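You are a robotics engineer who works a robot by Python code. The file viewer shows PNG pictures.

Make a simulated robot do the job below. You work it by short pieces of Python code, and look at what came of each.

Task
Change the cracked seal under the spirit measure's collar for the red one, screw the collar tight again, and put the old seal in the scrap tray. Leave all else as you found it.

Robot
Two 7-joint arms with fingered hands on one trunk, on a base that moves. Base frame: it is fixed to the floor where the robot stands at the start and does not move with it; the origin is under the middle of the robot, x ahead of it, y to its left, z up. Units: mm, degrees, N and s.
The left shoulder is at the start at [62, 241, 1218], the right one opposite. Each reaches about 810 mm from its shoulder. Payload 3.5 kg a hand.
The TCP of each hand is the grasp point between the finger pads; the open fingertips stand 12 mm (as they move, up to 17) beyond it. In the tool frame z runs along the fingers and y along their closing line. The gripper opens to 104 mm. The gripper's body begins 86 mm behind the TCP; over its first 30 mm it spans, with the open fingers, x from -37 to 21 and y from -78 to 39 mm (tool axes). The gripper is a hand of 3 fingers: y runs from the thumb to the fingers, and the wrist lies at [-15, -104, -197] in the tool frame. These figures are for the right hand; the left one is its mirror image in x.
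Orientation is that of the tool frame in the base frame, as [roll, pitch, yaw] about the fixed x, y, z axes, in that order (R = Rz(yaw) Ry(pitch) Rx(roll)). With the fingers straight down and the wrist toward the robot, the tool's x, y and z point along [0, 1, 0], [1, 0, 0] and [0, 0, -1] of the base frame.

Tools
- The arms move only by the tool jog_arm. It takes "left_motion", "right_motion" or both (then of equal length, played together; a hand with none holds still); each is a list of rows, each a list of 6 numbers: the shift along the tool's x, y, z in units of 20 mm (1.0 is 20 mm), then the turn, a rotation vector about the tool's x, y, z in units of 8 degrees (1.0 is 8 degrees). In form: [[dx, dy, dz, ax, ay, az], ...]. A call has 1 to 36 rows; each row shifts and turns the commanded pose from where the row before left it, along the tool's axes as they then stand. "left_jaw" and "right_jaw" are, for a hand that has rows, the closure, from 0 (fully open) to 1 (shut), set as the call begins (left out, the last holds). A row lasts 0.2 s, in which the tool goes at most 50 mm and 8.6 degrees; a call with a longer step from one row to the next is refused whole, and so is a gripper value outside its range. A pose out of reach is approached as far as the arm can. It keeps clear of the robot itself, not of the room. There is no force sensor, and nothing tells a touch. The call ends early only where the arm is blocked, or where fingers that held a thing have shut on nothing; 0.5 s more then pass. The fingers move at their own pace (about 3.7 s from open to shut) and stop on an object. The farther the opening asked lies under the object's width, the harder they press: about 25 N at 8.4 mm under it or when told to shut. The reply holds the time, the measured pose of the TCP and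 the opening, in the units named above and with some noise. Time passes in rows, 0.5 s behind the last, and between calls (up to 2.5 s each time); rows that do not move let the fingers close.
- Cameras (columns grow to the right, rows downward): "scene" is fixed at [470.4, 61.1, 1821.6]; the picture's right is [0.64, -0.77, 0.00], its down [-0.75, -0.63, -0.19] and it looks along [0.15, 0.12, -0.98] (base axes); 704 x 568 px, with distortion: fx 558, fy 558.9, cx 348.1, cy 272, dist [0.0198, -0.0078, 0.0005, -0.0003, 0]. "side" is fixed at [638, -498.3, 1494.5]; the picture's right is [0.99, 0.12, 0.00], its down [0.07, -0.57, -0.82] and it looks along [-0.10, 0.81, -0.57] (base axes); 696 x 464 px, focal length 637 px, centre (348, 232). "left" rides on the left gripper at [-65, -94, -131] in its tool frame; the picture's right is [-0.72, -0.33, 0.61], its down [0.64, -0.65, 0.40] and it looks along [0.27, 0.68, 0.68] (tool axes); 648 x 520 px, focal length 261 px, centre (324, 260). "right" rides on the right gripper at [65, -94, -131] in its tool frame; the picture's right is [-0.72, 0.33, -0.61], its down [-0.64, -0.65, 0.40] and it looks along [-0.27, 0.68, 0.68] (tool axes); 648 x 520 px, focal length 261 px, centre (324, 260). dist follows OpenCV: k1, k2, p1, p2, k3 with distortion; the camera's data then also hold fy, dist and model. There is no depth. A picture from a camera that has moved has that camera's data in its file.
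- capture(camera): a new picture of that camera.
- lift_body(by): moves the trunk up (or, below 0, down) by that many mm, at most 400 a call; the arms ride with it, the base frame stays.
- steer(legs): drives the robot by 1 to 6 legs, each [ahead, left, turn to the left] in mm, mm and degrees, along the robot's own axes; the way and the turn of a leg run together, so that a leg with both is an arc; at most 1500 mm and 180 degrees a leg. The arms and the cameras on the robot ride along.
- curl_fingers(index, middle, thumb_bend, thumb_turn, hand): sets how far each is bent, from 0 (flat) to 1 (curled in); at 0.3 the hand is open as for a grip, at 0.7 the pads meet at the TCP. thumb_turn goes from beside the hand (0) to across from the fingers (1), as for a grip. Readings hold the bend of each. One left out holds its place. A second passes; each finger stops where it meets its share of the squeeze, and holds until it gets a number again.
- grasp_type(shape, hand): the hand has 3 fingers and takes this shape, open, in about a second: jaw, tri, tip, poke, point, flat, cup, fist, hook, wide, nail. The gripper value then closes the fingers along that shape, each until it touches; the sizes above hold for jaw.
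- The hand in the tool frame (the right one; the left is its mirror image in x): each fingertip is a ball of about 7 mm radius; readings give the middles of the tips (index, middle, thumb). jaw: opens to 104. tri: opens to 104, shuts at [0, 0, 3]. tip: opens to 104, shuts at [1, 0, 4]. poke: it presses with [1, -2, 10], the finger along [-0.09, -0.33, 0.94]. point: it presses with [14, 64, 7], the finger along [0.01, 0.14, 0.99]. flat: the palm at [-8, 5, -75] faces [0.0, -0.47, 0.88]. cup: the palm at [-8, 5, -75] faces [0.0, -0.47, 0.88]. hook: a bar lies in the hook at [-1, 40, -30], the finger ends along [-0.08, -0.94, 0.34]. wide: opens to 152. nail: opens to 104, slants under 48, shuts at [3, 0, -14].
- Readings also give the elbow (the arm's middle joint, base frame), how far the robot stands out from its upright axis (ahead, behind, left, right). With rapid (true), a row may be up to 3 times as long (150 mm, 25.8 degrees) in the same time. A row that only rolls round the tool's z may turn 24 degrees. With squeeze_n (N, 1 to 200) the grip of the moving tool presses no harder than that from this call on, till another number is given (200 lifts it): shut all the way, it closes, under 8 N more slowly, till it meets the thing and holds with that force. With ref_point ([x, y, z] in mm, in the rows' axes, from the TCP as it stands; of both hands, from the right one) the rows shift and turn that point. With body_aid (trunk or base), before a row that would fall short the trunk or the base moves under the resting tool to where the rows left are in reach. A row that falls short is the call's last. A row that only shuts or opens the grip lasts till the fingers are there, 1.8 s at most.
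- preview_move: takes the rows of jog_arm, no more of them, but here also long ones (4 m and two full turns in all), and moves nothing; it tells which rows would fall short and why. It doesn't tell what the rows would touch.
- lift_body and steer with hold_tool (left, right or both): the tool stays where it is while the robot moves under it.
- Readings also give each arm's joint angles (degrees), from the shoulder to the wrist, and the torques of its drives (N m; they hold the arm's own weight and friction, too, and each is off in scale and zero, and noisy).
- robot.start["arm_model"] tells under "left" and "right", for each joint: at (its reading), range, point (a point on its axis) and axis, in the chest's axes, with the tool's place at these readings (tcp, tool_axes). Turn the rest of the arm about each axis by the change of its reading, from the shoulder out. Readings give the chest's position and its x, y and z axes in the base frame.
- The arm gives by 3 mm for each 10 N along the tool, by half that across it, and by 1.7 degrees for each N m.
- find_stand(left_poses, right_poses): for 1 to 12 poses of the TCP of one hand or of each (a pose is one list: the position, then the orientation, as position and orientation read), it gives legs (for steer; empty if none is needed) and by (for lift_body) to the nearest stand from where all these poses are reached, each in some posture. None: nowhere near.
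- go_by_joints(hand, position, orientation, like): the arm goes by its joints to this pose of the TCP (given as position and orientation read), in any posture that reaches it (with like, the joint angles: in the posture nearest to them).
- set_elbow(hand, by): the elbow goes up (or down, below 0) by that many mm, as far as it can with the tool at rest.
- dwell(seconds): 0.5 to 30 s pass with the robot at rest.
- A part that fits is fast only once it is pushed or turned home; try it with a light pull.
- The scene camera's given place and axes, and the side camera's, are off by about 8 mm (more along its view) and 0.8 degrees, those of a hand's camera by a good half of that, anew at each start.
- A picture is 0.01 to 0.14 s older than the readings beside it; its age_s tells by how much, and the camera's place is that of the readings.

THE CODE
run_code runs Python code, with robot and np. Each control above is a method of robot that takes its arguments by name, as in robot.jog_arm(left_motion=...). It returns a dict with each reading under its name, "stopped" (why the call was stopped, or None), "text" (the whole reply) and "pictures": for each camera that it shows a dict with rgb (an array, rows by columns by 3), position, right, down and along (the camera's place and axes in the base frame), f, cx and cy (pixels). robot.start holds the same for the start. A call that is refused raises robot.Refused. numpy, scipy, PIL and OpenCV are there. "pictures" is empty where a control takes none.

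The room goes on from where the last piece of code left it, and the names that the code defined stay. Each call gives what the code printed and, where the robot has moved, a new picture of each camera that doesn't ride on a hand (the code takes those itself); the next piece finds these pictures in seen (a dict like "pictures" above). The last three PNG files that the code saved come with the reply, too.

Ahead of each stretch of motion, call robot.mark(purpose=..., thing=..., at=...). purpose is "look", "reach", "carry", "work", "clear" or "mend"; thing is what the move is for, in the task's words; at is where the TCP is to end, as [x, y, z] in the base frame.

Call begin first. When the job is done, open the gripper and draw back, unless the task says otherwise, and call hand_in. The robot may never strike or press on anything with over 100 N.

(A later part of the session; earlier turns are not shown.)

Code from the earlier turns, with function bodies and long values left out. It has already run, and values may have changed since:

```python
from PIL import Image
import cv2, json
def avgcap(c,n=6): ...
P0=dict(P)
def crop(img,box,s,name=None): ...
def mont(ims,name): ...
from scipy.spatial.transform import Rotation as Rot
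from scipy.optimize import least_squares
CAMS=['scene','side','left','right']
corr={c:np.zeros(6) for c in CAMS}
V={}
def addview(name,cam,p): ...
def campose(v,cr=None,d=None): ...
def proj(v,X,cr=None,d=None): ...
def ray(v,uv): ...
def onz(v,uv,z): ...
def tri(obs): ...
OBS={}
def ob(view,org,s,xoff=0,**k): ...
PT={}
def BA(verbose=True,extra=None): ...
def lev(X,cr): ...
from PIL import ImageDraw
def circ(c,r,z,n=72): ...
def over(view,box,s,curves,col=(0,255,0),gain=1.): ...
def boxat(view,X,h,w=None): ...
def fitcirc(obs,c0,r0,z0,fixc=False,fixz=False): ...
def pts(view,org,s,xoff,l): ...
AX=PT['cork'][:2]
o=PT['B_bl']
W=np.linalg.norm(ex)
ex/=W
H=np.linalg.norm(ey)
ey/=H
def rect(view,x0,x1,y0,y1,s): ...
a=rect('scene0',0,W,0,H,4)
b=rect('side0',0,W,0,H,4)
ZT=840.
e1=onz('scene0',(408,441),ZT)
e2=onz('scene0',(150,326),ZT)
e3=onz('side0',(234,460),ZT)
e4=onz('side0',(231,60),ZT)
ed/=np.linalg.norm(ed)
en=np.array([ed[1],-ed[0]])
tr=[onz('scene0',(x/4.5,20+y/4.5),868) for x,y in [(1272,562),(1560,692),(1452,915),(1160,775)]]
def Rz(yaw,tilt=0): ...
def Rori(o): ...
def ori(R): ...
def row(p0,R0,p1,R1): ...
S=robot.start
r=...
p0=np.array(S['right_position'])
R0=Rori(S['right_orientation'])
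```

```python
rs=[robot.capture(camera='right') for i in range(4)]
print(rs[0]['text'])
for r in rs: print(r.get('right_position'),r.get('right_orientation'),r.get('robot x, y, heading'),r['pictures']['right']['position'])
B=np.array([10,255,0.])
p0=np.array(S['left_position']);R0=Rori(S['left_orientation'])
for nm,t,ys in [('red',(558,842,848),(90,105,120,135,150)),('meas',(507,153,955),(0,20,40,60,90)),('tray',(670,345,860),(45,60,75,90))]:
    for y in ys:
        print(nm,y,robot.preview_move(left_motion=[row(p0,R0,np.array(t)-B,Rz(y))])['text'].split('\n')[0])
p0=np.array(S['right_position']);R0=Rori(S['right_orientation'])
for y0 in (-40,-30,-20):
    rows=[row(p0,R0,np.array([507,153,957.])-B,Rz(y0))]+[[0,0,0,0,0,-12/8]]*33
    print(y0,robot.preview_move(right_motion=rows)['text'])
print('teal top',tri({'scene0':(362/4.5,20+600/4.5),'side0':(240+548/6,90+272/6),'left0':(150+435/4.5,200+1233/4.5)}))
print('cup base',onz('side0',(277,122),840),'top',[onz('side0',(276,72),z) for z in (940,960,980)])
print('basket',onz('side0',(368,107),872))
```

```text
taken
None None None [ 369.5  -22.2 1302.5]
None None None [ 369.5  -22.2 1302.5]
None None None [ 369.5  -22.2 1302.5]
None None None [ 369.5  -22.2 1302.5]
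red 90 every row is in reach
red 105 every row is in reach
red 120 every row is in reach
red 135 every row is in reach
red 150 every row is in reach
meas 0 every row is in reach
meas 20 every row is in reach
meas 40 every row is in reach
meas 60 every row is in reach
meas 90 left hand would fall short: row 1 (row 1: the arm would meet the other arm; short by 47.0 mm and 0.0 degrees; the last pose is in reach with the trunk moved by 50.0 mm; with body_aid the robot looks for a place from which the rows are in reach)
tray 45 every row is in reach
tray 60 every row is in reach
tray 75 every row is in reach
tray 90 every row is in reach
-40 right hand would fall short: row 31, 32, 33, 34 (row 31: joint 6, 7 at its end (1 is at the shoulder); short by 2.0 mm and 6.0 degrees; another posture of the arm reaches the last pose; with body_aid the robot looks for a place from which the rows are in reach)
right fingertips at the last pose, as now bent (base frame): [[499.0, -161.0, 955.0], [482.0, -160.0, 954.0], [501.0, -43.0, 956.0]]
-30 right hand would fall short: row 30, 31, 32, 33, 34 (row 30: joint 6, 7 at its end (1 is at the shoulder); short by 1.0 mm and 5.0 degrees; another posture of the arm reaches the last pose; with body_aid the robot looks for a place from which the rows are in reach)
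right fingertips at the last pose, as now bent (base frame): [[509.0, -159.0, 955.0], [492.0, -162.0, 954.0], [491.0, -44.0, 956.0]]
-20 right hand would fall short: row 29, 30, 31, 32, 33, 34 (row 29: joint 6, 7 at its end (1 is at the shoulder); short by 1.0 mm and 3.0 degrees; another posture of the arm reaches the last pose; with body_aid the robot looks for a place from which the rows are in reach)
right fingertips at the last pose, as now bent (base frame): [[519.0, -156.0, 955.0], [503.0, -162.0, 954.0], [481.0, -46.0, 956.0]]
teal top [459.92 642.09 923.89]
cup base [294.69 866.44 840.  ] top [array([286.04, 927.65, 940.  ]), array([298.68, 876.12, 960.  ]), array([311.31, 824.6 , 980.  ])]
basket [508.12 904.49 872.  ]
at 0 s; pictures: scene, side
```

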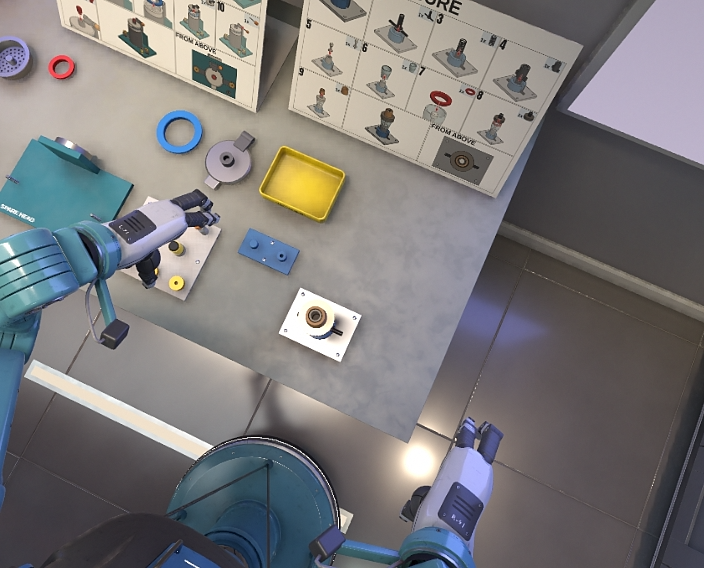

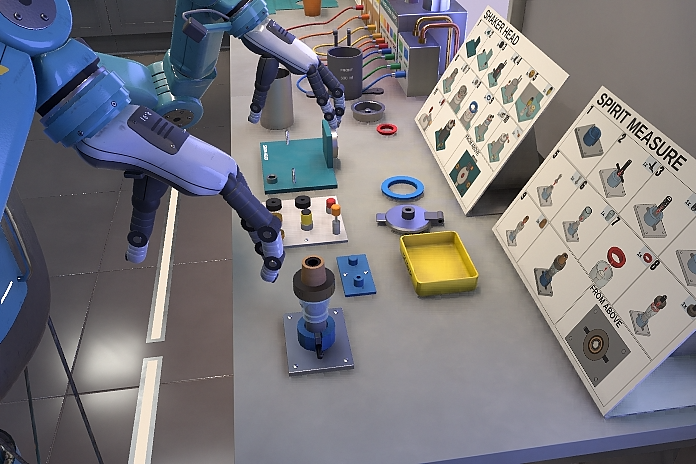

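```python
robot.mark(purpose='reach',thing="spirit measure's collar",at=[475,168,1170])
S=robot.steer(legs=[[10,255,0]])
print(S['text'])
def snap(cam,name,n=4):
    return addview(name,cam,avgcap(cam,n))
snap('left','left1');snap('right','right1')
def show(view,name,s=2,marks=True):
    v=V[view];h,w=v['rgb'].shape[:2];im=crop(v['rgb'],(0,0,w,h),s);d=ImageDraw.Draw(im)
    if marks:
        t,R=campose(v)
        for n,X in PT.items():
            if (X-t)@R[:,2]<10: continue
            p=proj(v,X)*s;d.ellipse([p[0]-2,p[1]-2,p[0]+2,p[1]+2],fill=(0,255,0));d.text((p[0]+4,p[1]),n,fill=(0,255,0))
    im.save(name)
show('left1','a.png');show('right1','b.png')
```

```text
time_s: 2.1
left_position: [468.3, 584.1, 1104.5]
left_orientation: [179.9, 0.0, 90.0]
left_finger_gap: 103.5
left_shape: jaw
left_bend: [0.3, 0.3, 0.3, 0.97]
left_fingertips: [[-6.3, 58.9, 3.3], [10.9, 58.3, 3.8], [0.0, -59.3, 2.0]]
left_joint angles: [48.3, 45.2, -3.8, 124.1, 51.7, -114.9, 28.7]
left_joint torques: [9.37, 5.9, 3.3, 1.7, -0.3, 0.42, 0.14]
left_elbow: [236.7, 702.9, 1074.8]
right_position: [473.8, 162.6, 1171.8]
right_orientation: [-179.9, 0.0, 90.1]
right_finger_gap: 103.4
right_shape: jaw
right_bend: [0.3, 0.3, 0.3, 0.97]
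right_fingertips: [[6.4, 57.5, 3.1], [-11.7, 59.0, 3.8], [0.0, -58.7, 2.0]]
right_joint angles: [95.1, 24.4, -57.3, 114.8, 61.8, -115.2, 73.7]
right_joint torques: [8.2, -0.6, 6.61, -0.18, -0.57, 0.26, 0.0]
right_elbow: [354.7, -92.4, 1224.5]
trunk travel left (down, up): [-314.0, 440.0]
robot x, y, heading: [8.6, 249.6, 0.1]
stands out: [540.0, 240.0, 530.0, 412.0]
chest position: [52.3, 249.4, 1219.6]
chest axes: [[0.9932, 0.0001, -0.1162], [-0.0002, 1.0, -0.0005], [0.1162, 0.0005, 0.9932]]
at 2 s; pictures: scene, side, a.png, b.png
```

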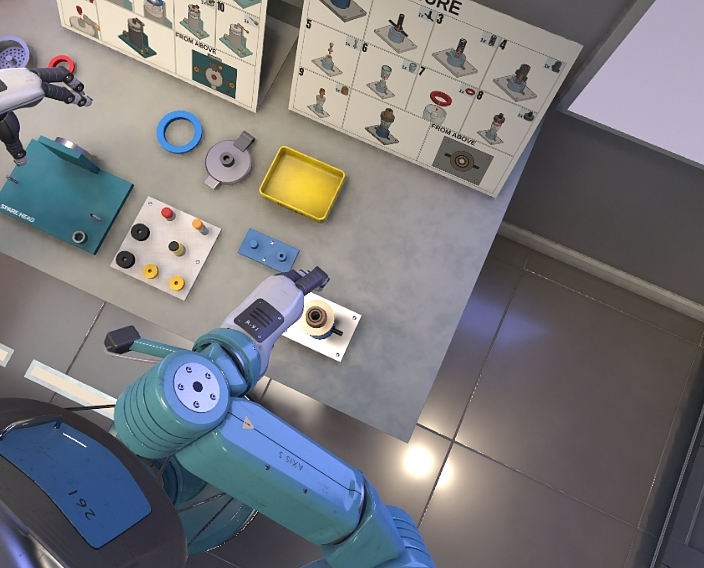

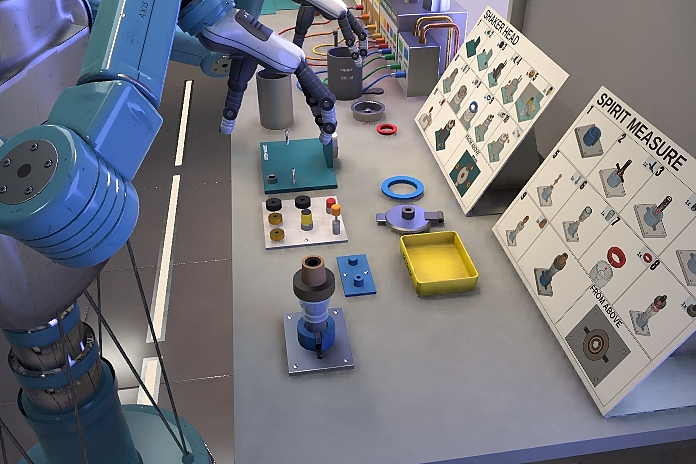

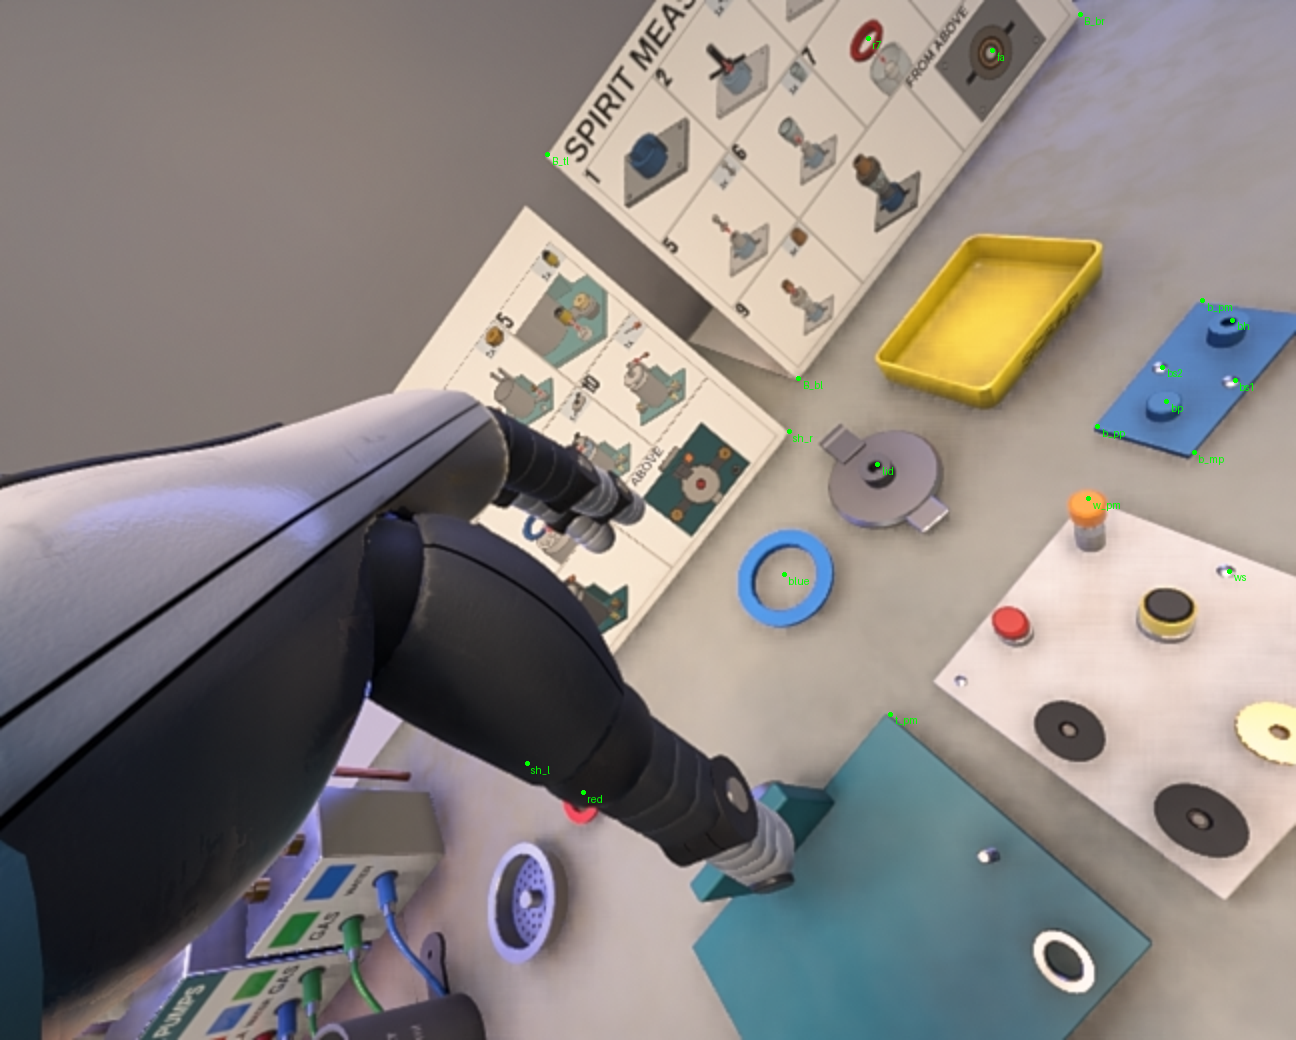

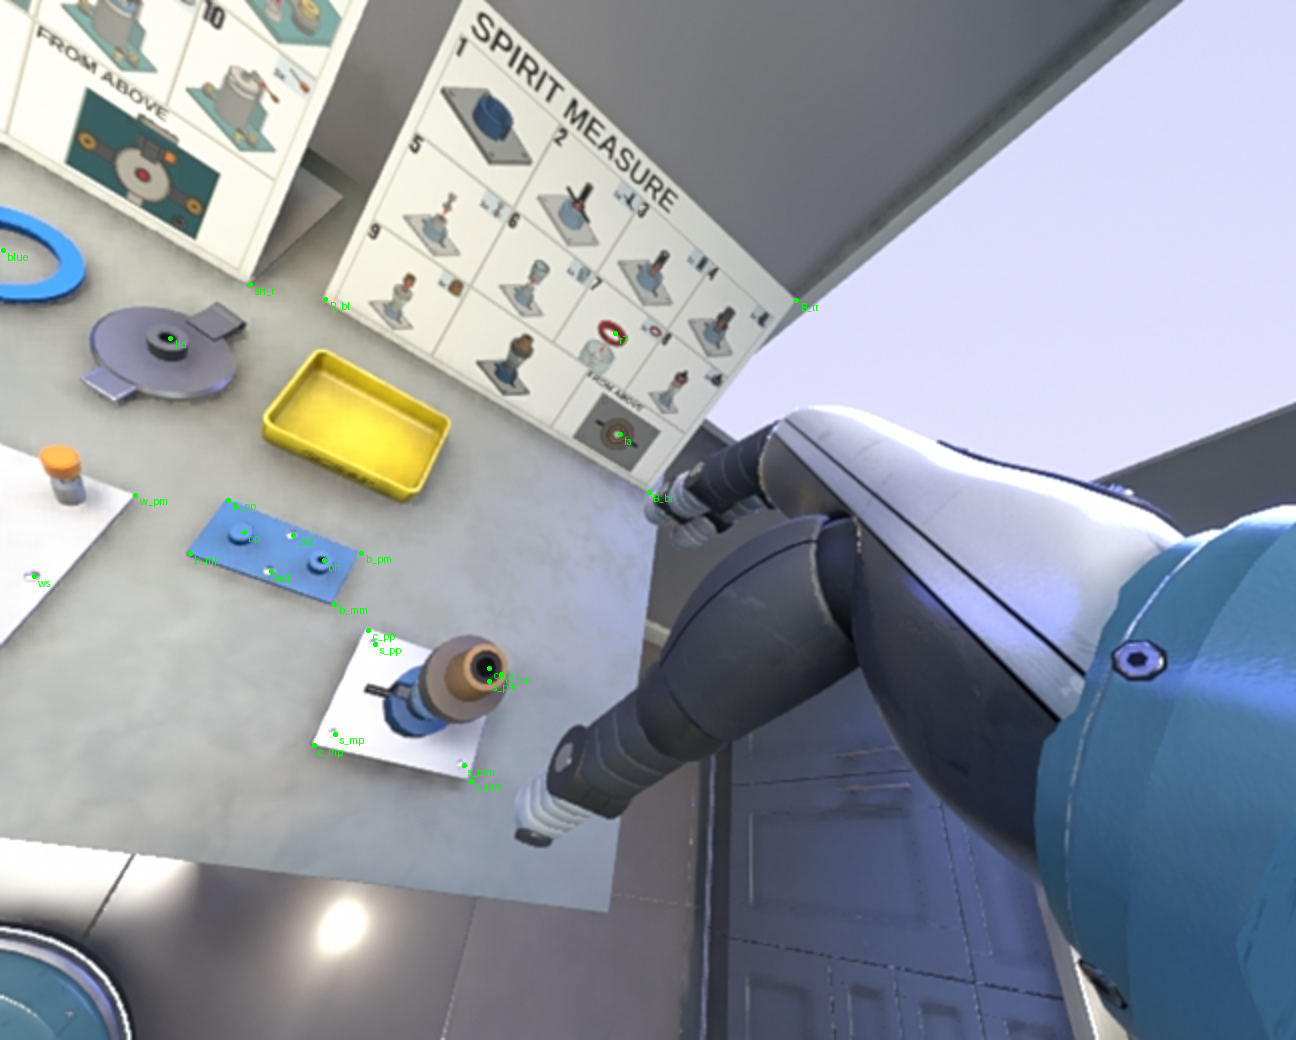

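```python
CMD={'right':[np.array([474.0,162.8,1171.1]),Rz(90)],'left':[np.array([468.8,583.8,1104.0]),Rz(90)]}
YAW={'right':90.,'left':90.}
LOG=[]
def ease(n):
    if n<=2: return np.linspace(0,1,n+1)[1:]
    w=np.ones(n);w[0]=w[-1]=0.5
    if n>6: w[0]=w[-1]=0.4;w[1]=w[-2]=0.8
    return np.cumsum(w)/w.sum()
def plan(hand,wps,v=35,w=8.0,n=None):
    """wps: list of (x,y,z,yaw); smooth path through them"""
    from scipy.interpolate import PchipInterpolator
    Q=np.array([list(CMD[hand][0])+[YAW[hand]]]+[list(q) for q in wps],float)
    d=np.maximum(np.linalg.norm(np.diff(Q[:,:3],axis=0),axis=1)/v,np.abs(np.diff(Q[:,3]))/w)+1e-6
    f=PchipInterpolator(np.r_[0,np.cumsum(d)],Q)
    F=f(np.linspace(0,d.sum(),400));dd=np.maximum(np.linalg.norm(np.diff(F[:,:3],axis=0),axis=1)/v,np.abs(np.diff(F[:,3]))/w)+1e-9
    s=np.r_[0,np.cumsum(dd)]
    if n is None:
        n=1
        while np.diff(np.r_[0,ease(n)]).max()*s[-1]>1.0001: n+=1
    return np.stack([np.interp(ease(n)*s[-1],s,F[:,k]) for k in range(4)],1)
def torows(hand,Q):
    p,R=CMD[hand];rows=[]
    for q in Q:
        R1=Rz(q[3]);rows.append([round(float(x),6) for x in row(p,R,q[:3],R1)]);p,R=np.array(q[:3]),R1
    return rows
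def rep(hand):
    print(hand,'t',S['time_s'],'cmd',CMD[hand][0],round(YAW[hand],1),'meas',S[hand+'_position'],S[hand+'_orientation'],'err',np.array(S[hand+'_position'])-CMD[hand][0],'gap',S[hand+'_finger_gap'],'stopped',S['stopped'])
    print('   tips',S[hand+'_fingertips'],'bend',S[hand+'_bend'],'\n   q',S[hand+'_joint angles'],'tau',S[hand+'_joint torques'],'chest',S['chest position'])
def run(paths,jaw={},**kw):
    global S
    a=dict(kw)
    for h,Q in paths.items():
        a[h+'_motion']=torows(h,Q)
        if h in jaw: a[h+'_jaw']=jaw[h]
    S=robot.jog_arm(**a)
    for h,Q in paths.items():
        CMD[h]=[np.array(Q[-1][:3],float),Rz(Q[-1][3])];YAW[h]=float(Q[-1][3]);rep(h)
    LOG.append(({h:(CMD[h][0].copy(),YAW[h]) for h in CMD},{k:v for k,v in S.items() if k!='pictures'}))
    ex=[l for l in S['text'].split('\n') if l.split(':')[0] not in S]
    if ex: print('TEXT',ex)
    if S['stopped']: raise RuntimeError(S['stopped'])
def go(hand,wps,jaw=None,v=35,w=8.0,n=None,**kw):
    run({hand:plan(hand,wps,v,w,n)},{} if jaw is None else {hand:jaw},**kw)
def prev(hand,wps,**k): print(robot.preview_move(**{hand+'_motion':torows(hand,plan(hand,wps,**k))})['text'])
robot.mark(purpose='reach',thing="spirit measure's collar",at=[507,153,957])
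go('right',[(500,155,1085,30)])
snap('right','right2')
go('right',[(507,153,1020,-30)],jaw=0.15)
snap('right','right3');snap('side','side3');snap('scene','scene3');snap('left','left3')
show('right2','a.png');show('right3','b.png')
```

```text
right t 4.6 cmd [ 500.  155. 1085.] 30.0 meas [500.0, 156.0, 1085.2] [-180.0, 0.2, 30.1] err [0.  1.  0.2] gap 103.8 stopped None
   tips [[6.4, 57.5, 3.1], [-11.7, 59.0, 3.8], [0.0, -58.7, 2.0]] bend [0.3, 0.3, 0.3, 0.97] 
   q [113.0, 13.1, -97.4, 95.2, 80.8, -113.1, 136.1] tau [8.44, 0.73, 6.83, -0.62, -0.58, -0.47, 0.01] chest [52.7, 249.4, 1219.4]
right t 7.0 cmd [ 507.  153. 1020.] -30.0 meas [505.7, 152.3, 1019.5] [179.9, 0.0, -30.0] err [-1.3 -0.7 -0.5] gap 87.9 stopped None
   tips [[6.5, 50.8, 3.6], [-10.9, 50.2, 4.6], [-0.2, -52.4, 3.0]] bend [0.36, 0.36, 0.37, 0.98] 
   q [113.6, -3.5, -123.1, 59.7, 118.6, -108.3, 172.5] tau [9.51, 0.87, 4.42, -1.79, -0.06, -0.92, -0.04] chest [52.1, 249.3, 1220.1]
at 7 s; pictures: scene, side, a.png, b.png
```

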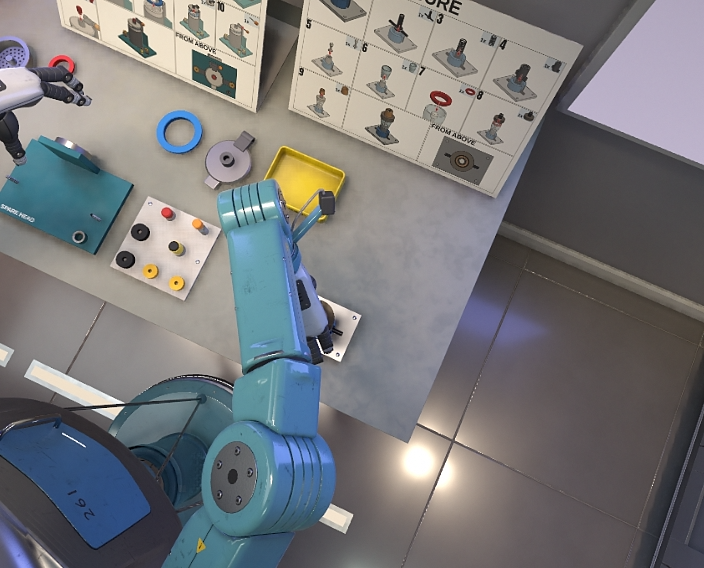

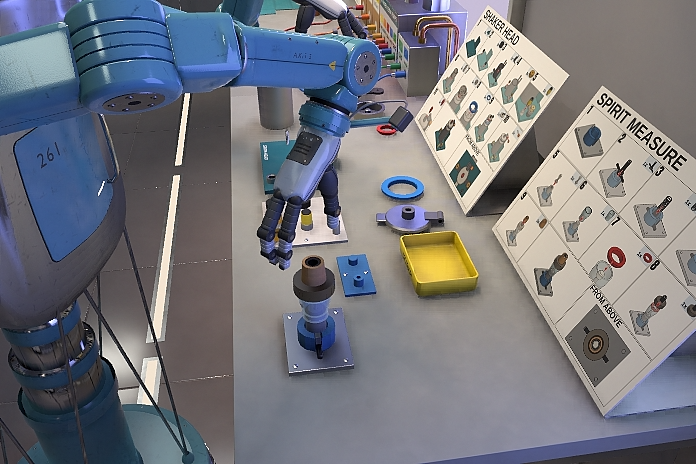

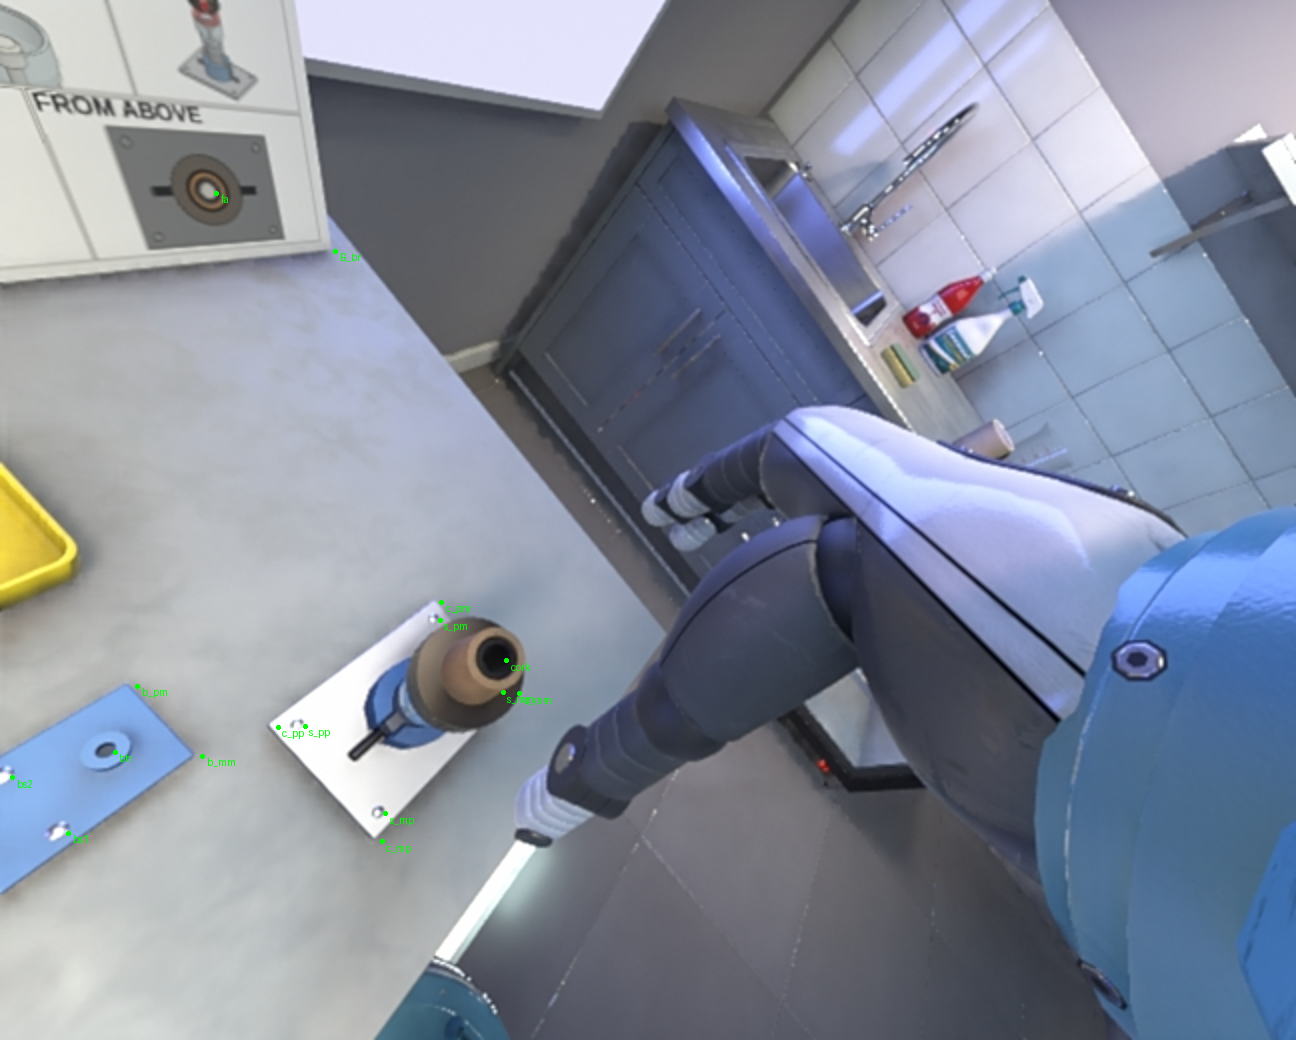

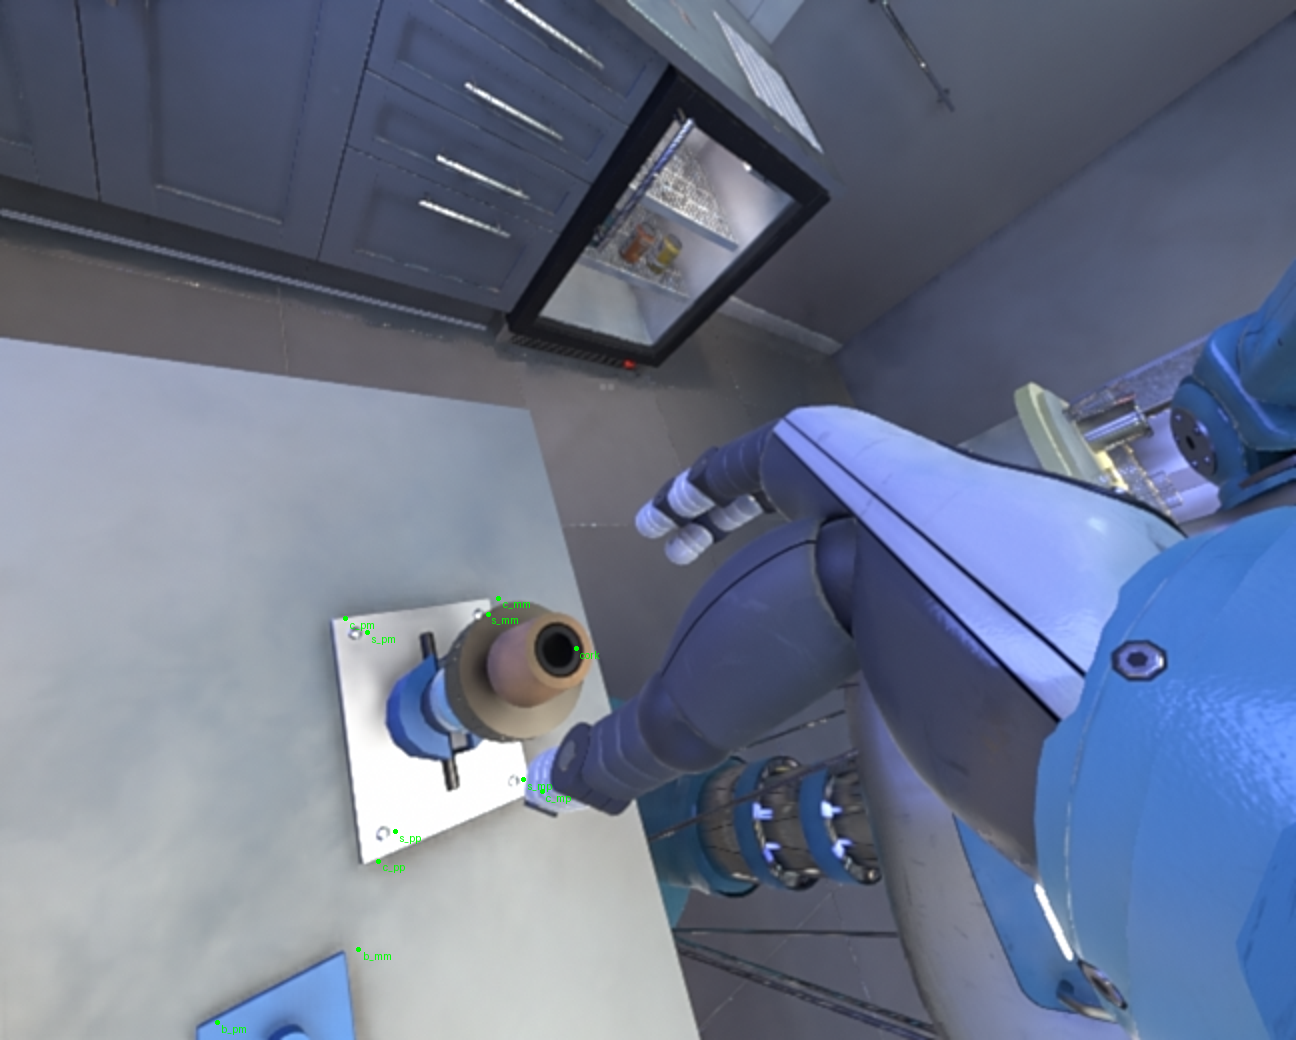

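```python
TL=[]
def tiles(items,name,h=10,s=8,cols=9):
    """items: (view,name,uv or None)"""
    global TL;TL=[];T=2*h*s
    rows=(len(items)+cols-1)//cols;im=Image.new('RGB',(cols*T,rows*T));d=ImageDraw.Draw(im)
    for i,(v,n,uv) in enumerate(items):
        u=np.round(uv).astype(int);c=crop(V[v]['rgb'],(u[0]-h,u[1]-h,u[0]+h,u[1]+h),s);x,y=i%cols*T,i//cols*T
        im.paste(c,(x,y));d.rectangle([x,y,x+T,y+T],outline=(0,0,0));d.text((x+3,y+2),v+' '+n,fill=(255,0,0))
        q=(np.array(uv)-u+h)*s+[x,y];d.ellipse([q[0]-1.5,q[1]-1.5,q[0]+1.5,q[1]+1.5],fill=(0,255,0))
        TL.append((v,n,u-h,np.array([x,y]),s,T))
    im.save(name)
def pick(l):
    for x,y in l:
        for v,n,o,p,s,T in TL:
            if p[0]<=x<p[0]+T and p[1]<=y<p[1]+T: OBS.setdefault(n,{})[v]=o+(np.array([x,y])-p)/s
it=[]
def I(v,**k): return [(v,n,np.array(p)/2) for n,p in k.items()]
it+=I('right1',fa=(617,433),r7=(612,333),B_tr=(797,299),B_bl=(324,299),sh_r=(248,284),lid=(167,337),ws=(31,576),bs1=(268,571),bs2=(291,535),bh=(321,559),s_mp=(332,733),s_mm=(461,764),cork=(486,667),c_mp=(312,744),c_pp=(366,629))
it+=I('right2',fa=(207,190),B_br=(329,249),b_pm=(127,684),b_mm=(193,754),bh=(106,750),bs1=(58,831),c_pp=(269,725),s_pp=(297,725),s_mp=(378,812),c_mp=(374,838),s_pm=(433,619),cork=(496,658))
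it+=I('right3',c_pm=(333,619),s_pm=(355,633),s_mm=(478,614),s_mp=(514,780),s_pp=(383,833),c_pp=(364,863),b_mm=(344,952),b_pm=(199,1027),cork=(559,649))
it+=I('left1',fa=(990,53),r7=(866,41),B_tl=(547,157),B_bl=(797,379),sh_r=(788,433),lid=(875,467),bs2=(1159,368),bs1=(1231,382),bh=(1227,323),ws=(1226,572),t_pm=(888,716),blue=(785,577))
tiles(it,'a.png')
```

```text
at 7 s; pictures: a.png
```

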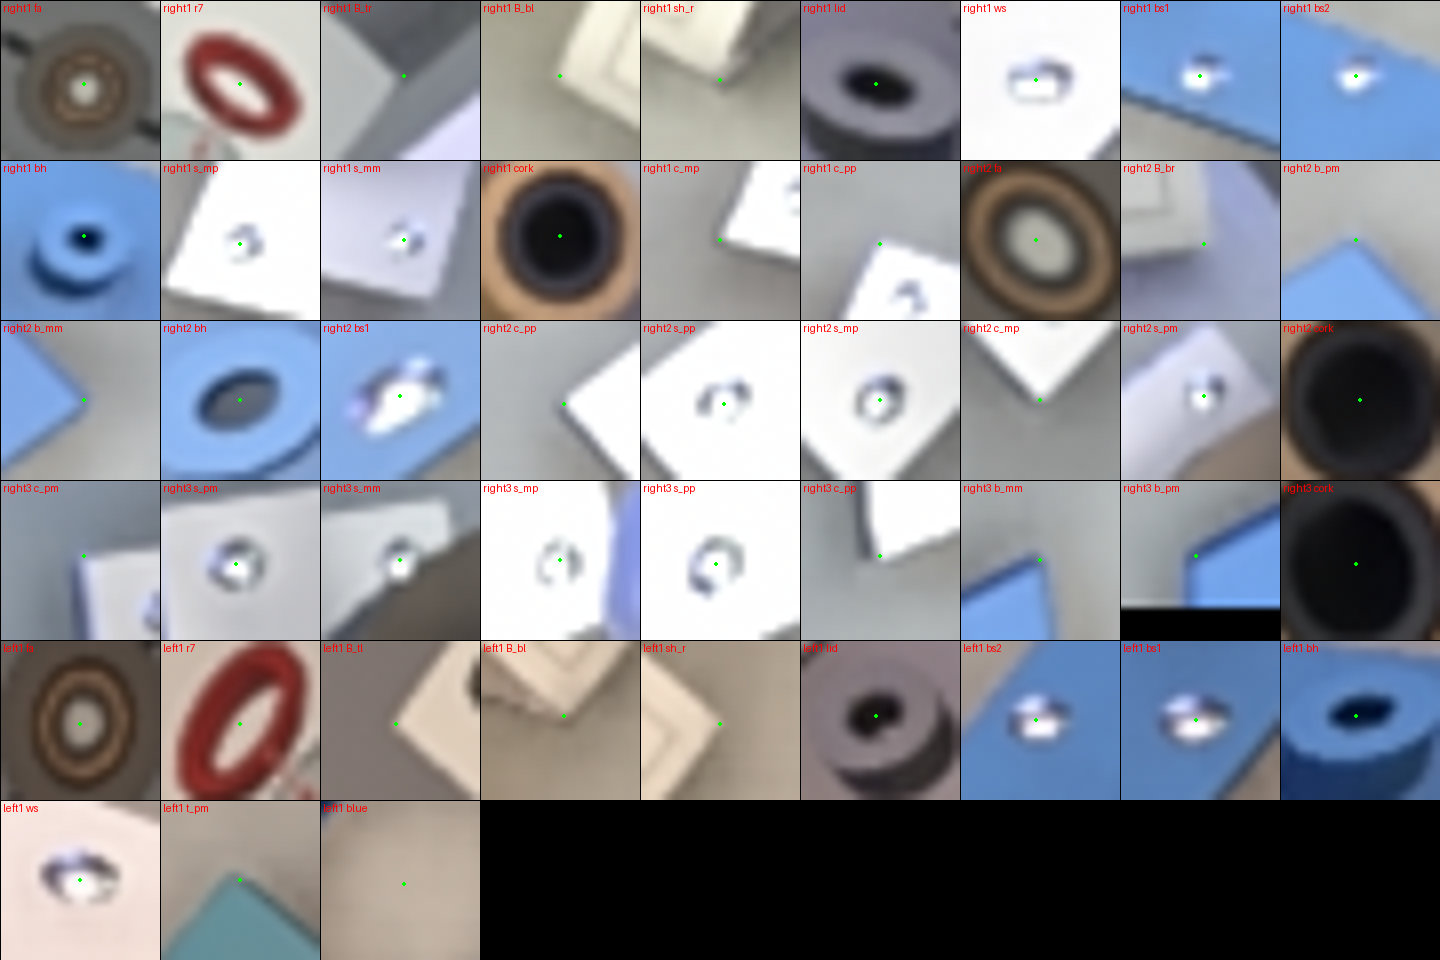

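```python
pick([(85,89),(241,87),(402,80),(558,80),(722,84),(878,86),(1040,81),(1203,73),(1358,74),(85,239),(244,244),(405,241),(561,236),(721,238),(880,241),(1041,245),(1210,249),(1354,240),(85,402),(238,400),(399,397),(564,403),(724,402),(880,400),(1040,402),(1204,394),(1359,400),(86,558),(237,564),(401,560),(560,563),(716,565),(880,561),(1040,562),(1197,563),(1355,566),(83,723),(243,723),(394,723),(566,718),(722,724),(875,715),(1039,719),(1196,719),(1361,713),(80,877),(234,874)])
BA(extra=lev)
def tipsW(hand,S_=None):
    S_=S_ or S
    return np.array(S_[hand+'_position'])+np.array(S_[hand+'_fingertips'])@Rori(S_[hand+'_orientation']).T
def ball(view,c,r=7):
    t,R=campose(V[view]);d=c-t;d/=np.linalg.norm(d);a=np.cross(d,[0,0,1.]);a/=np.linalg.norm(a);b=np.cross(d,a)
    th=np.linspace(0,2*np.pi,24);return c+r*(np.outer(np.cos(th),a)+np.outer(np.sin(th),b))
T=tipsW('right');TLf=tipsW('left')
mont([over('side3',(250,190,360,320),6,[ball('side3',t) for t in T]),over('right3',(220,220,380,420),4,[ball('right3',t) for t in T])],'a.png')
mont([over('left3',(260,220,420,460),4,[ball('left3',t) for t in TLf]),over('side0',(235,85,355,135),8,[ball('side0',t) for t in tipsW('left',robot.start)])],'b.png')
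```

```text
s_mp [462.37 191.24 843.34] [0.64 0.66 2.49]
s_pp [529.79 210.38 843.3 ] [0.64 0.67 2.49]
s_pm [556.94 113.88 843.26] [0.61 0.6  2.49]
s_mm [489.52  94.82 843.34] [0.6  0.59 2.48]
cork [509.73 152.55 981.13] [0.53 0.53 2.33]
c_mm [482.86  83.11 842.7 ] [0.62 0.61 2.49]
c_pm [568.52 107.28 842.82] [0.62 0.61 2.5 ]
c_pp [536.24 222.07 842.65] [0.65 0.68 2.5 ]
c_mp [450.46 197.93 842.6 ] [0.66 0.68 2.51]
b_mm [538.83 254.9  840.06] [0.68 0.73 2.53]
b_pm [585.82 268.07 840.03] [0.71 0.76 2.54]
red [562.21 848.04 842.66] [1.72 2.79 3.07]
lid [626.3  476.88 862.68] [1.07 1.21 2.61]
bs1 [532.33 304.74 841.04] [0.73 0.81 2.54]
bs2 [565.31 313.94 840.63] [0.78 0.85 2.56]
bh [556.47 282.52 854.94] [0.71 0.77 2.52]
bp [541.68 336.7  850.51] [0.84 1.   2.63]
ws [452.67 392.82 841.14] [0.86 0.99 2.54]
b_pp [558.99 364.06 840.06] [0.89 1.05 2.55]
b_mp [512.02 350.13 840.14] [0.84 1.   2.54]
t_pm [481.9  582.56 842.9 ] [1.17 1.49 2.71]
w_pm [524.88 402.79 839.05] [0.94 1.2  2.69]
blue [611.49 586.84 844.69] [1.3  1.94 2.97]
sh_r [733.75 505.01 838.52] [1.29 1.38 2.72]
sh_l [624.12 912.99 838.77] [1.89 2.82 2.87]
w_mm [386.34 363.55 840.06] [0.91 1.72 5.73]
y1 [401.11 390.96 854.93] [0.94 1.89 5.28]
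B_tl [ 922.15  504.73 1100.46] [1.72 1.5  2.58]
B_bl [778.07 463.99 839.83] [1.32 1.31 2.72]
B_br [892.11  59.24 838.64] [1.29 0.99 2.71]
fa [889.8  145.94 879.82] [1.29 0.95 2.67]
r7 [915.81 231.64 963.34] [1.37 1.05 2.61]
B_tr [1037.07   98.87 1099.3 ] [2.02 1.23 2.77]
{'scene': array([ 8.12,  0.36,  2.3 , -0.51, -0.27, -0.22]), 'side': array([-0.62,  3.68, -1.13,  0.16, -0.33,  0.18]), 'left': array([-0.47,  0.9 , 10.7 , -0.08,  0.2 , -0.12]), 'right': array([ 3.2 ,  0.15, -4.69,  0.04,  0.19,  0.4 ])}
side0 rms 0.18 []
scene0 rms 0.17 []
left0 rms 0.22 []
right1 rms 0.15 []
right2 rms 0.14 []
right3 rms 0.15 []
right0 rms 0.29 []
left1 rms 0.11 []
at 7 s; pictures: a.png, b.png
```

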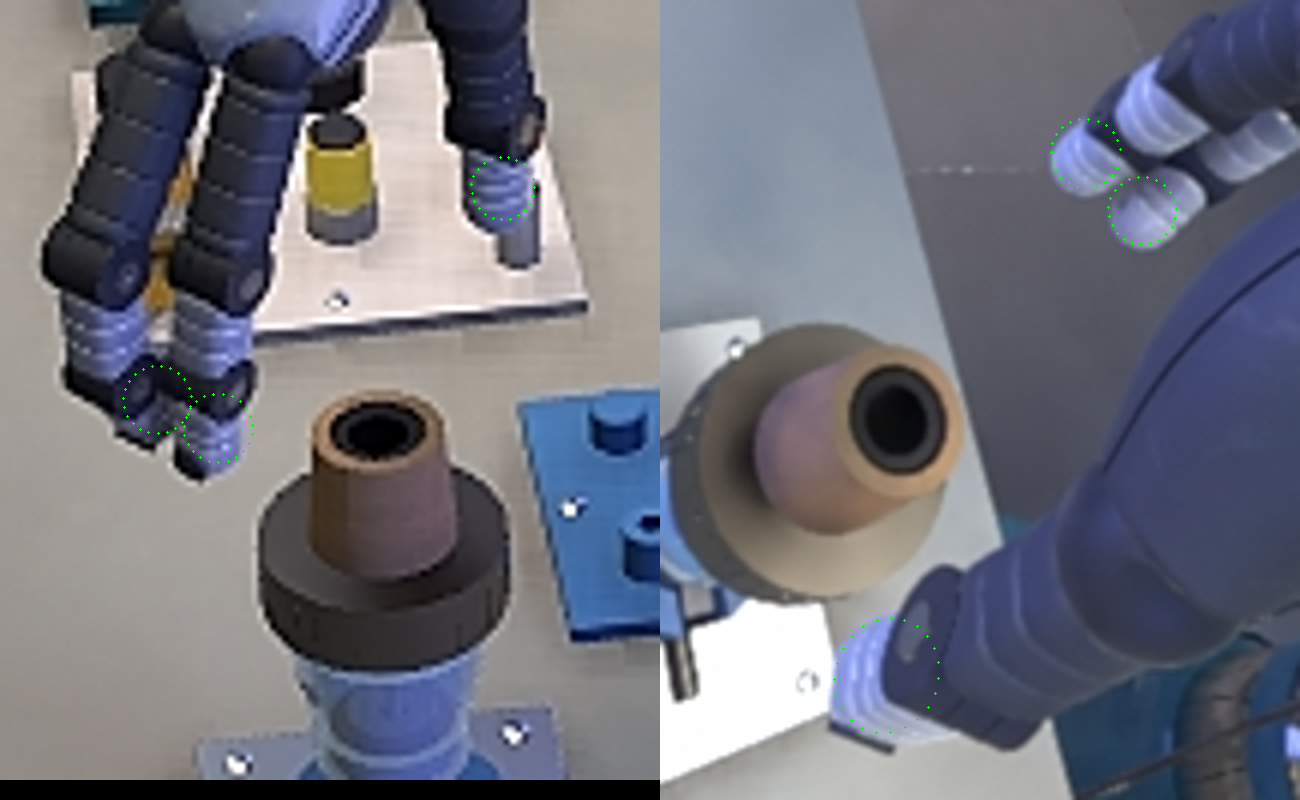

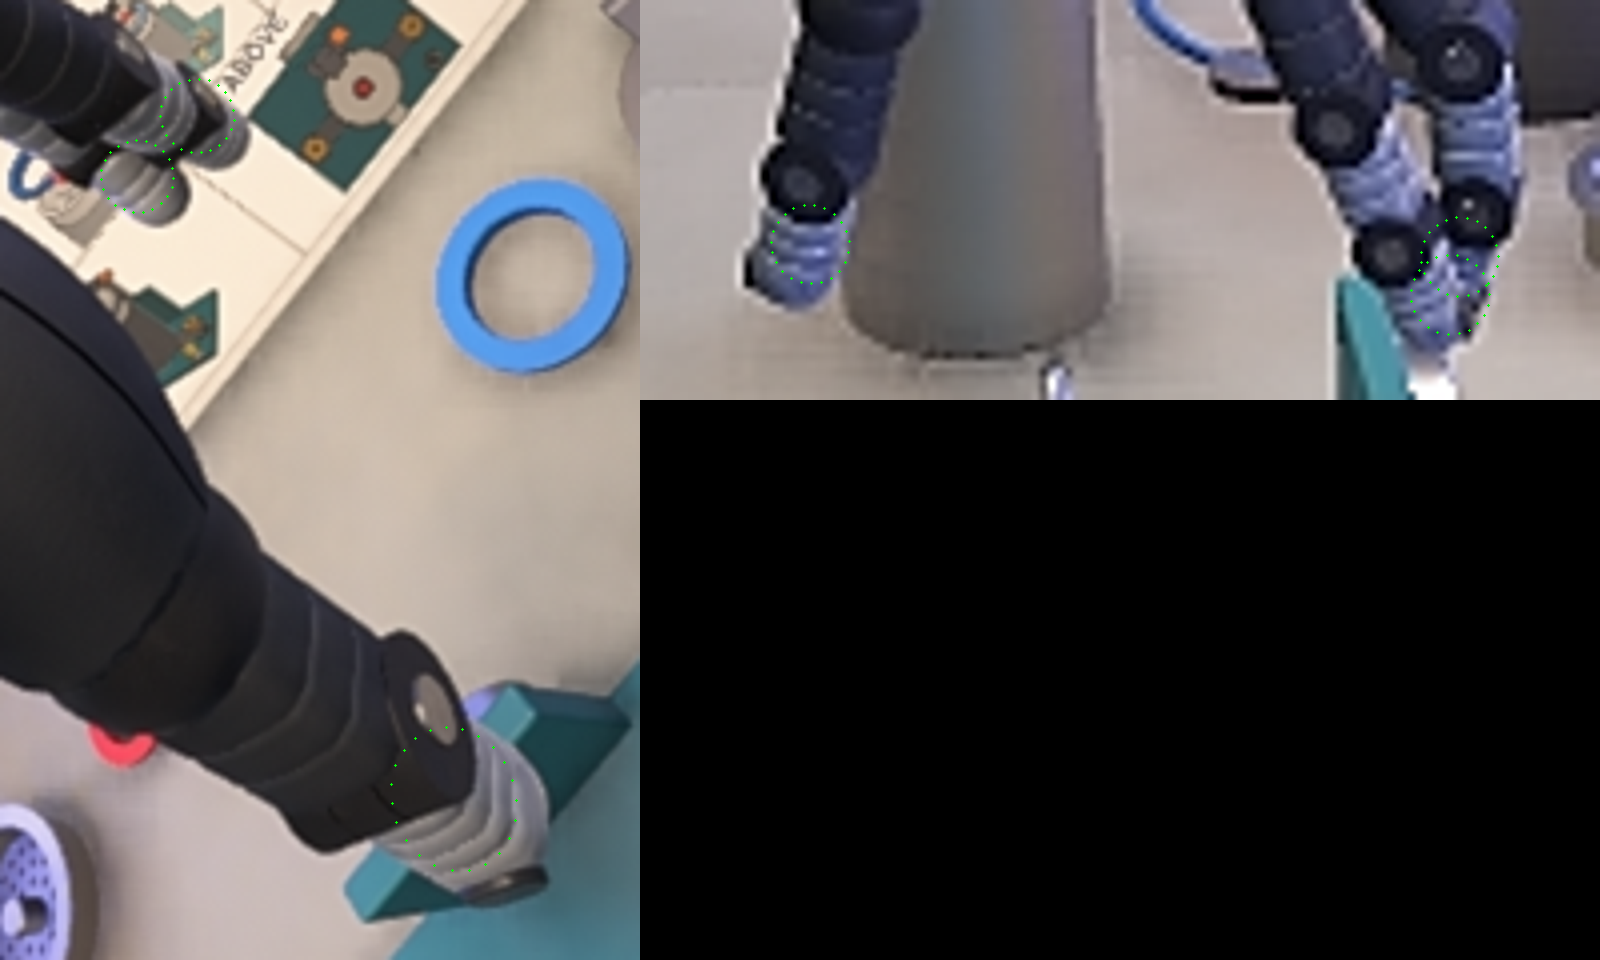

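```python
def vmont(rowsl,name):
    W=max(sum(i.width for i in r) for r in rowsl);H=sum(max(i.height for i in r) for r in rowsl)
    o_=Image.new('RGB',(W,H));y=0
    for r in rowsl:
        x=0
        for i in r: o_.paste(i,(x,y));x+=i.width
        y+=max(i.height for i in r)
    o_.save(name)
T0r=tipsW('right',robot.start);T0l=tipsW('left',robot.start)
R_=[]
for dz in (2,4,6):
    D=np.array([0,0,dz])
    R_.append([over('right3',(310,240,365,290),6,[ball('right3',t-D) for t in T],gain=1.3),over('right2',(245,380,300,430),6,[ball('right2',t-D) for t in tipsW('right',LOG[0][1])],gain=1.3),over('left0',(275,235,330,285),6,[ball('left0',t-D) for t in T0l],gain=1.3),over('left0',(355,400,405,450),6,[ball('left0',t-D) for t in T0l],gain=1.3),over('side0',(250,250,290,288),8,[ball('side0',t-D) for t in T0r]),over('side0',(120,230,155,268),8,[ball('side0',t-D) for t in T0r])])
vmont(R_,'a.png')
```

```text
at 7 s; pictures: a.png
```

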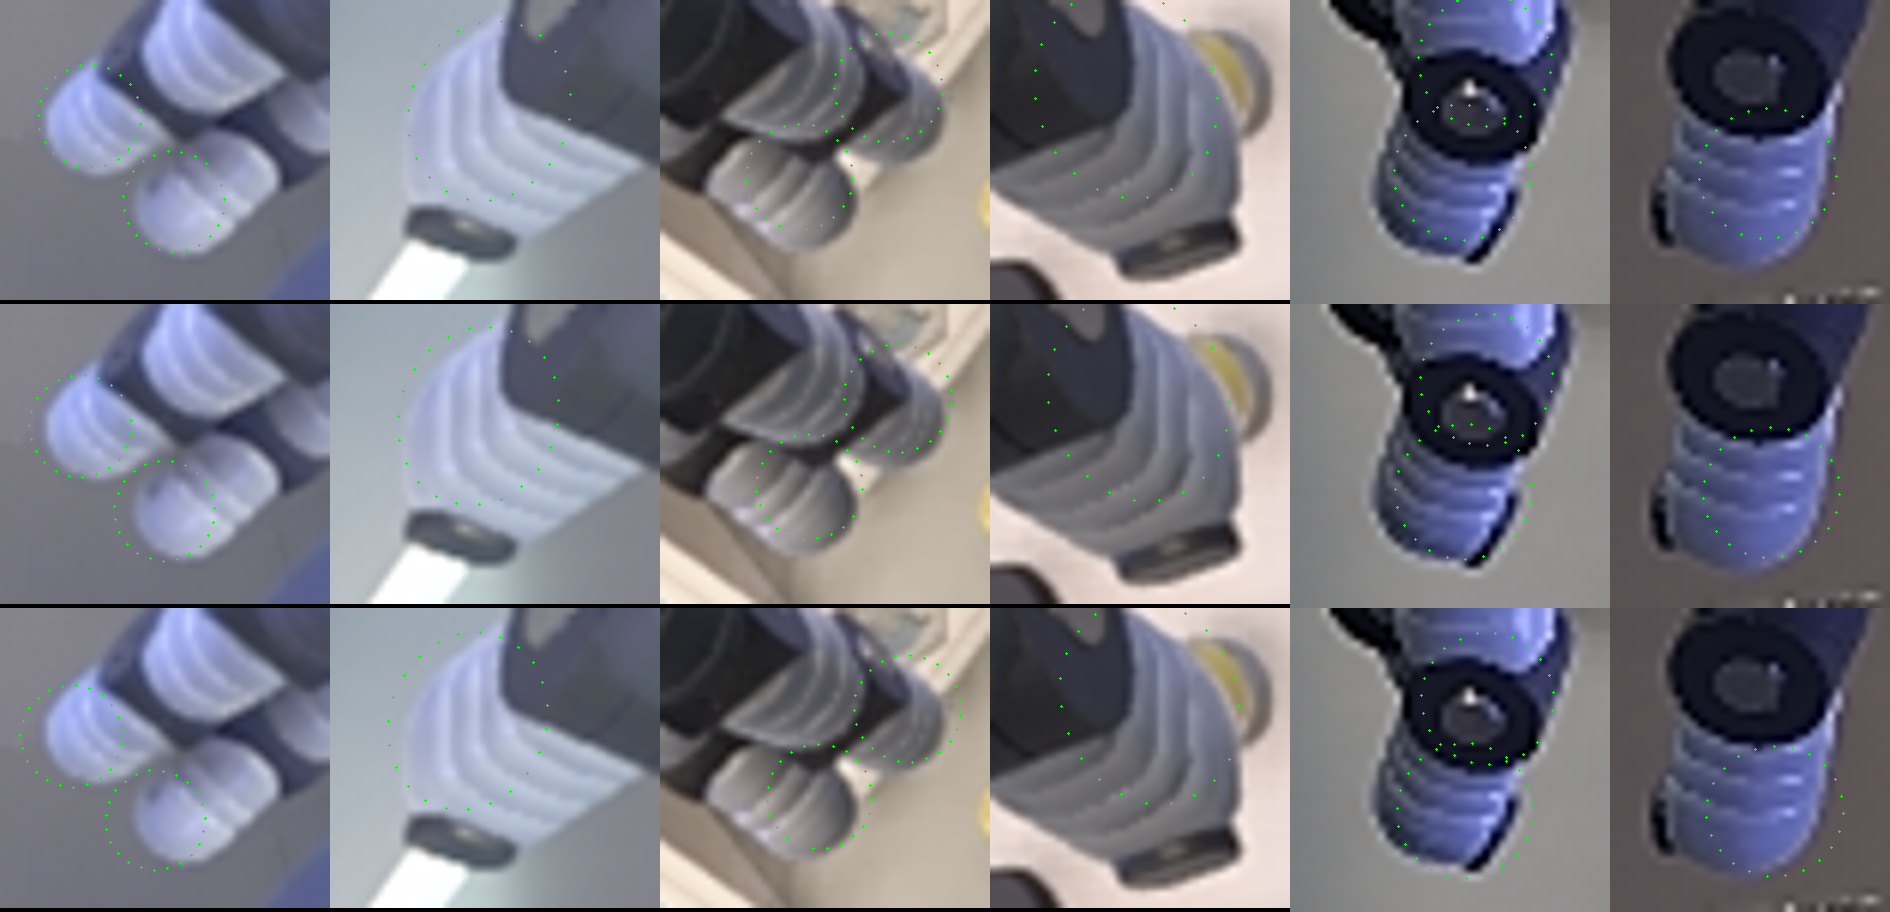

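```python
def lev2(X,cr): return np.r_[lev(X,cr),(X['s_pp'][2]-845.3)/0.1]
BA(verbose=False,extra=lev2)
AX=np.mean([PT['cork'][:2],np.mean([PT[n][:2] for n in ['s_mp','s_pp','s_pm','s_mm']],0)],0);print(AX,PT['cork'],PT['c_pp'],PT['red'])
cur=[circ(AX,28,955),circ(AX,28,937),circ(AX,15,983)]
mont([over('right3',(185,285,305,395),6,cur),over('side3',(285,250,345,350),7,cur)],'a.png')
E=np.array([-1.1,-0.4,0])
def cp(z,yaw,c=None):
    c=AX if c is None else c
    return list(np.r_[c,z]-Rz(yaw)@E)+[yaw]
prev('right',[cp(950.5,-28)])
go('right',[cp(950.5,-28)],v=25)
snap('right','right4');snap('side','side4')
T=tipsW('right')
mont([over('right4',(190,230,370,410),4,cur+[ball('right4',t) for t in T]),over('side4',(270,235,360,335),7,cur+[ball('side4',t) for t in T])],'b.png')
```

```text
{'scene': array([ 8.12,  0.25,  1.22, -0.5 , -0.27, -0.23]), 'side': array([-0.7 ,  2.33, -1.44,  0.17, -0.33,  0.16]), 'left': array([-1.24,  0.13,  9.56, -0.07,  0.19, -0.13]), 'right': array([ 4.25, -0.5 , -5.73,  0.05,  0.19,  0.39])}
side0 rms 0.18 []
scene0 rms 0.17 []
left0 rms 0.22 []
right1 rms 0.15 []
right2 rms 0.15 []
right3 rms 0.15 []
right0 rms 0.29 []
left1 rms 0.11 []
[509.67 152.52] [509.71 152.5  982.94] [536.19 221.97 844.61] [562.03 847.39 844.68]
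every row is in reach
right fingertips at the last pose, as now bent (base frame): [[491.0, 103.0, 947.0], [476.0, 111.0, 947.0], [534.0, 197.0, 948.0]]
right t 8.3 cmd [510.46 151.65 950.5 ] -28.0 meas [508.3, 151.5, 950.4] [179.8, 0.2, -27.9] err [-2.16 -0.15 -0.1 ] gap 87.9 stopped None
   tips [[6.5, 50.8, 3.6], [-10.9, 50.2, 4.6], [-0.2, -52.4, 3.0]] bend [0.36, 0.36, 0.37, 0.98] 
   q [104.1, -3.9, -122.0, 57.3, 110.5, -104.6, 172.2] tau [10.25, 0.55, 4.47, -1.03, -0.06, -0.68, 0.02] chest [52.3, 249.3, 1219.8]
at 8 s; pictures: scene, side, a.png, b.png
```

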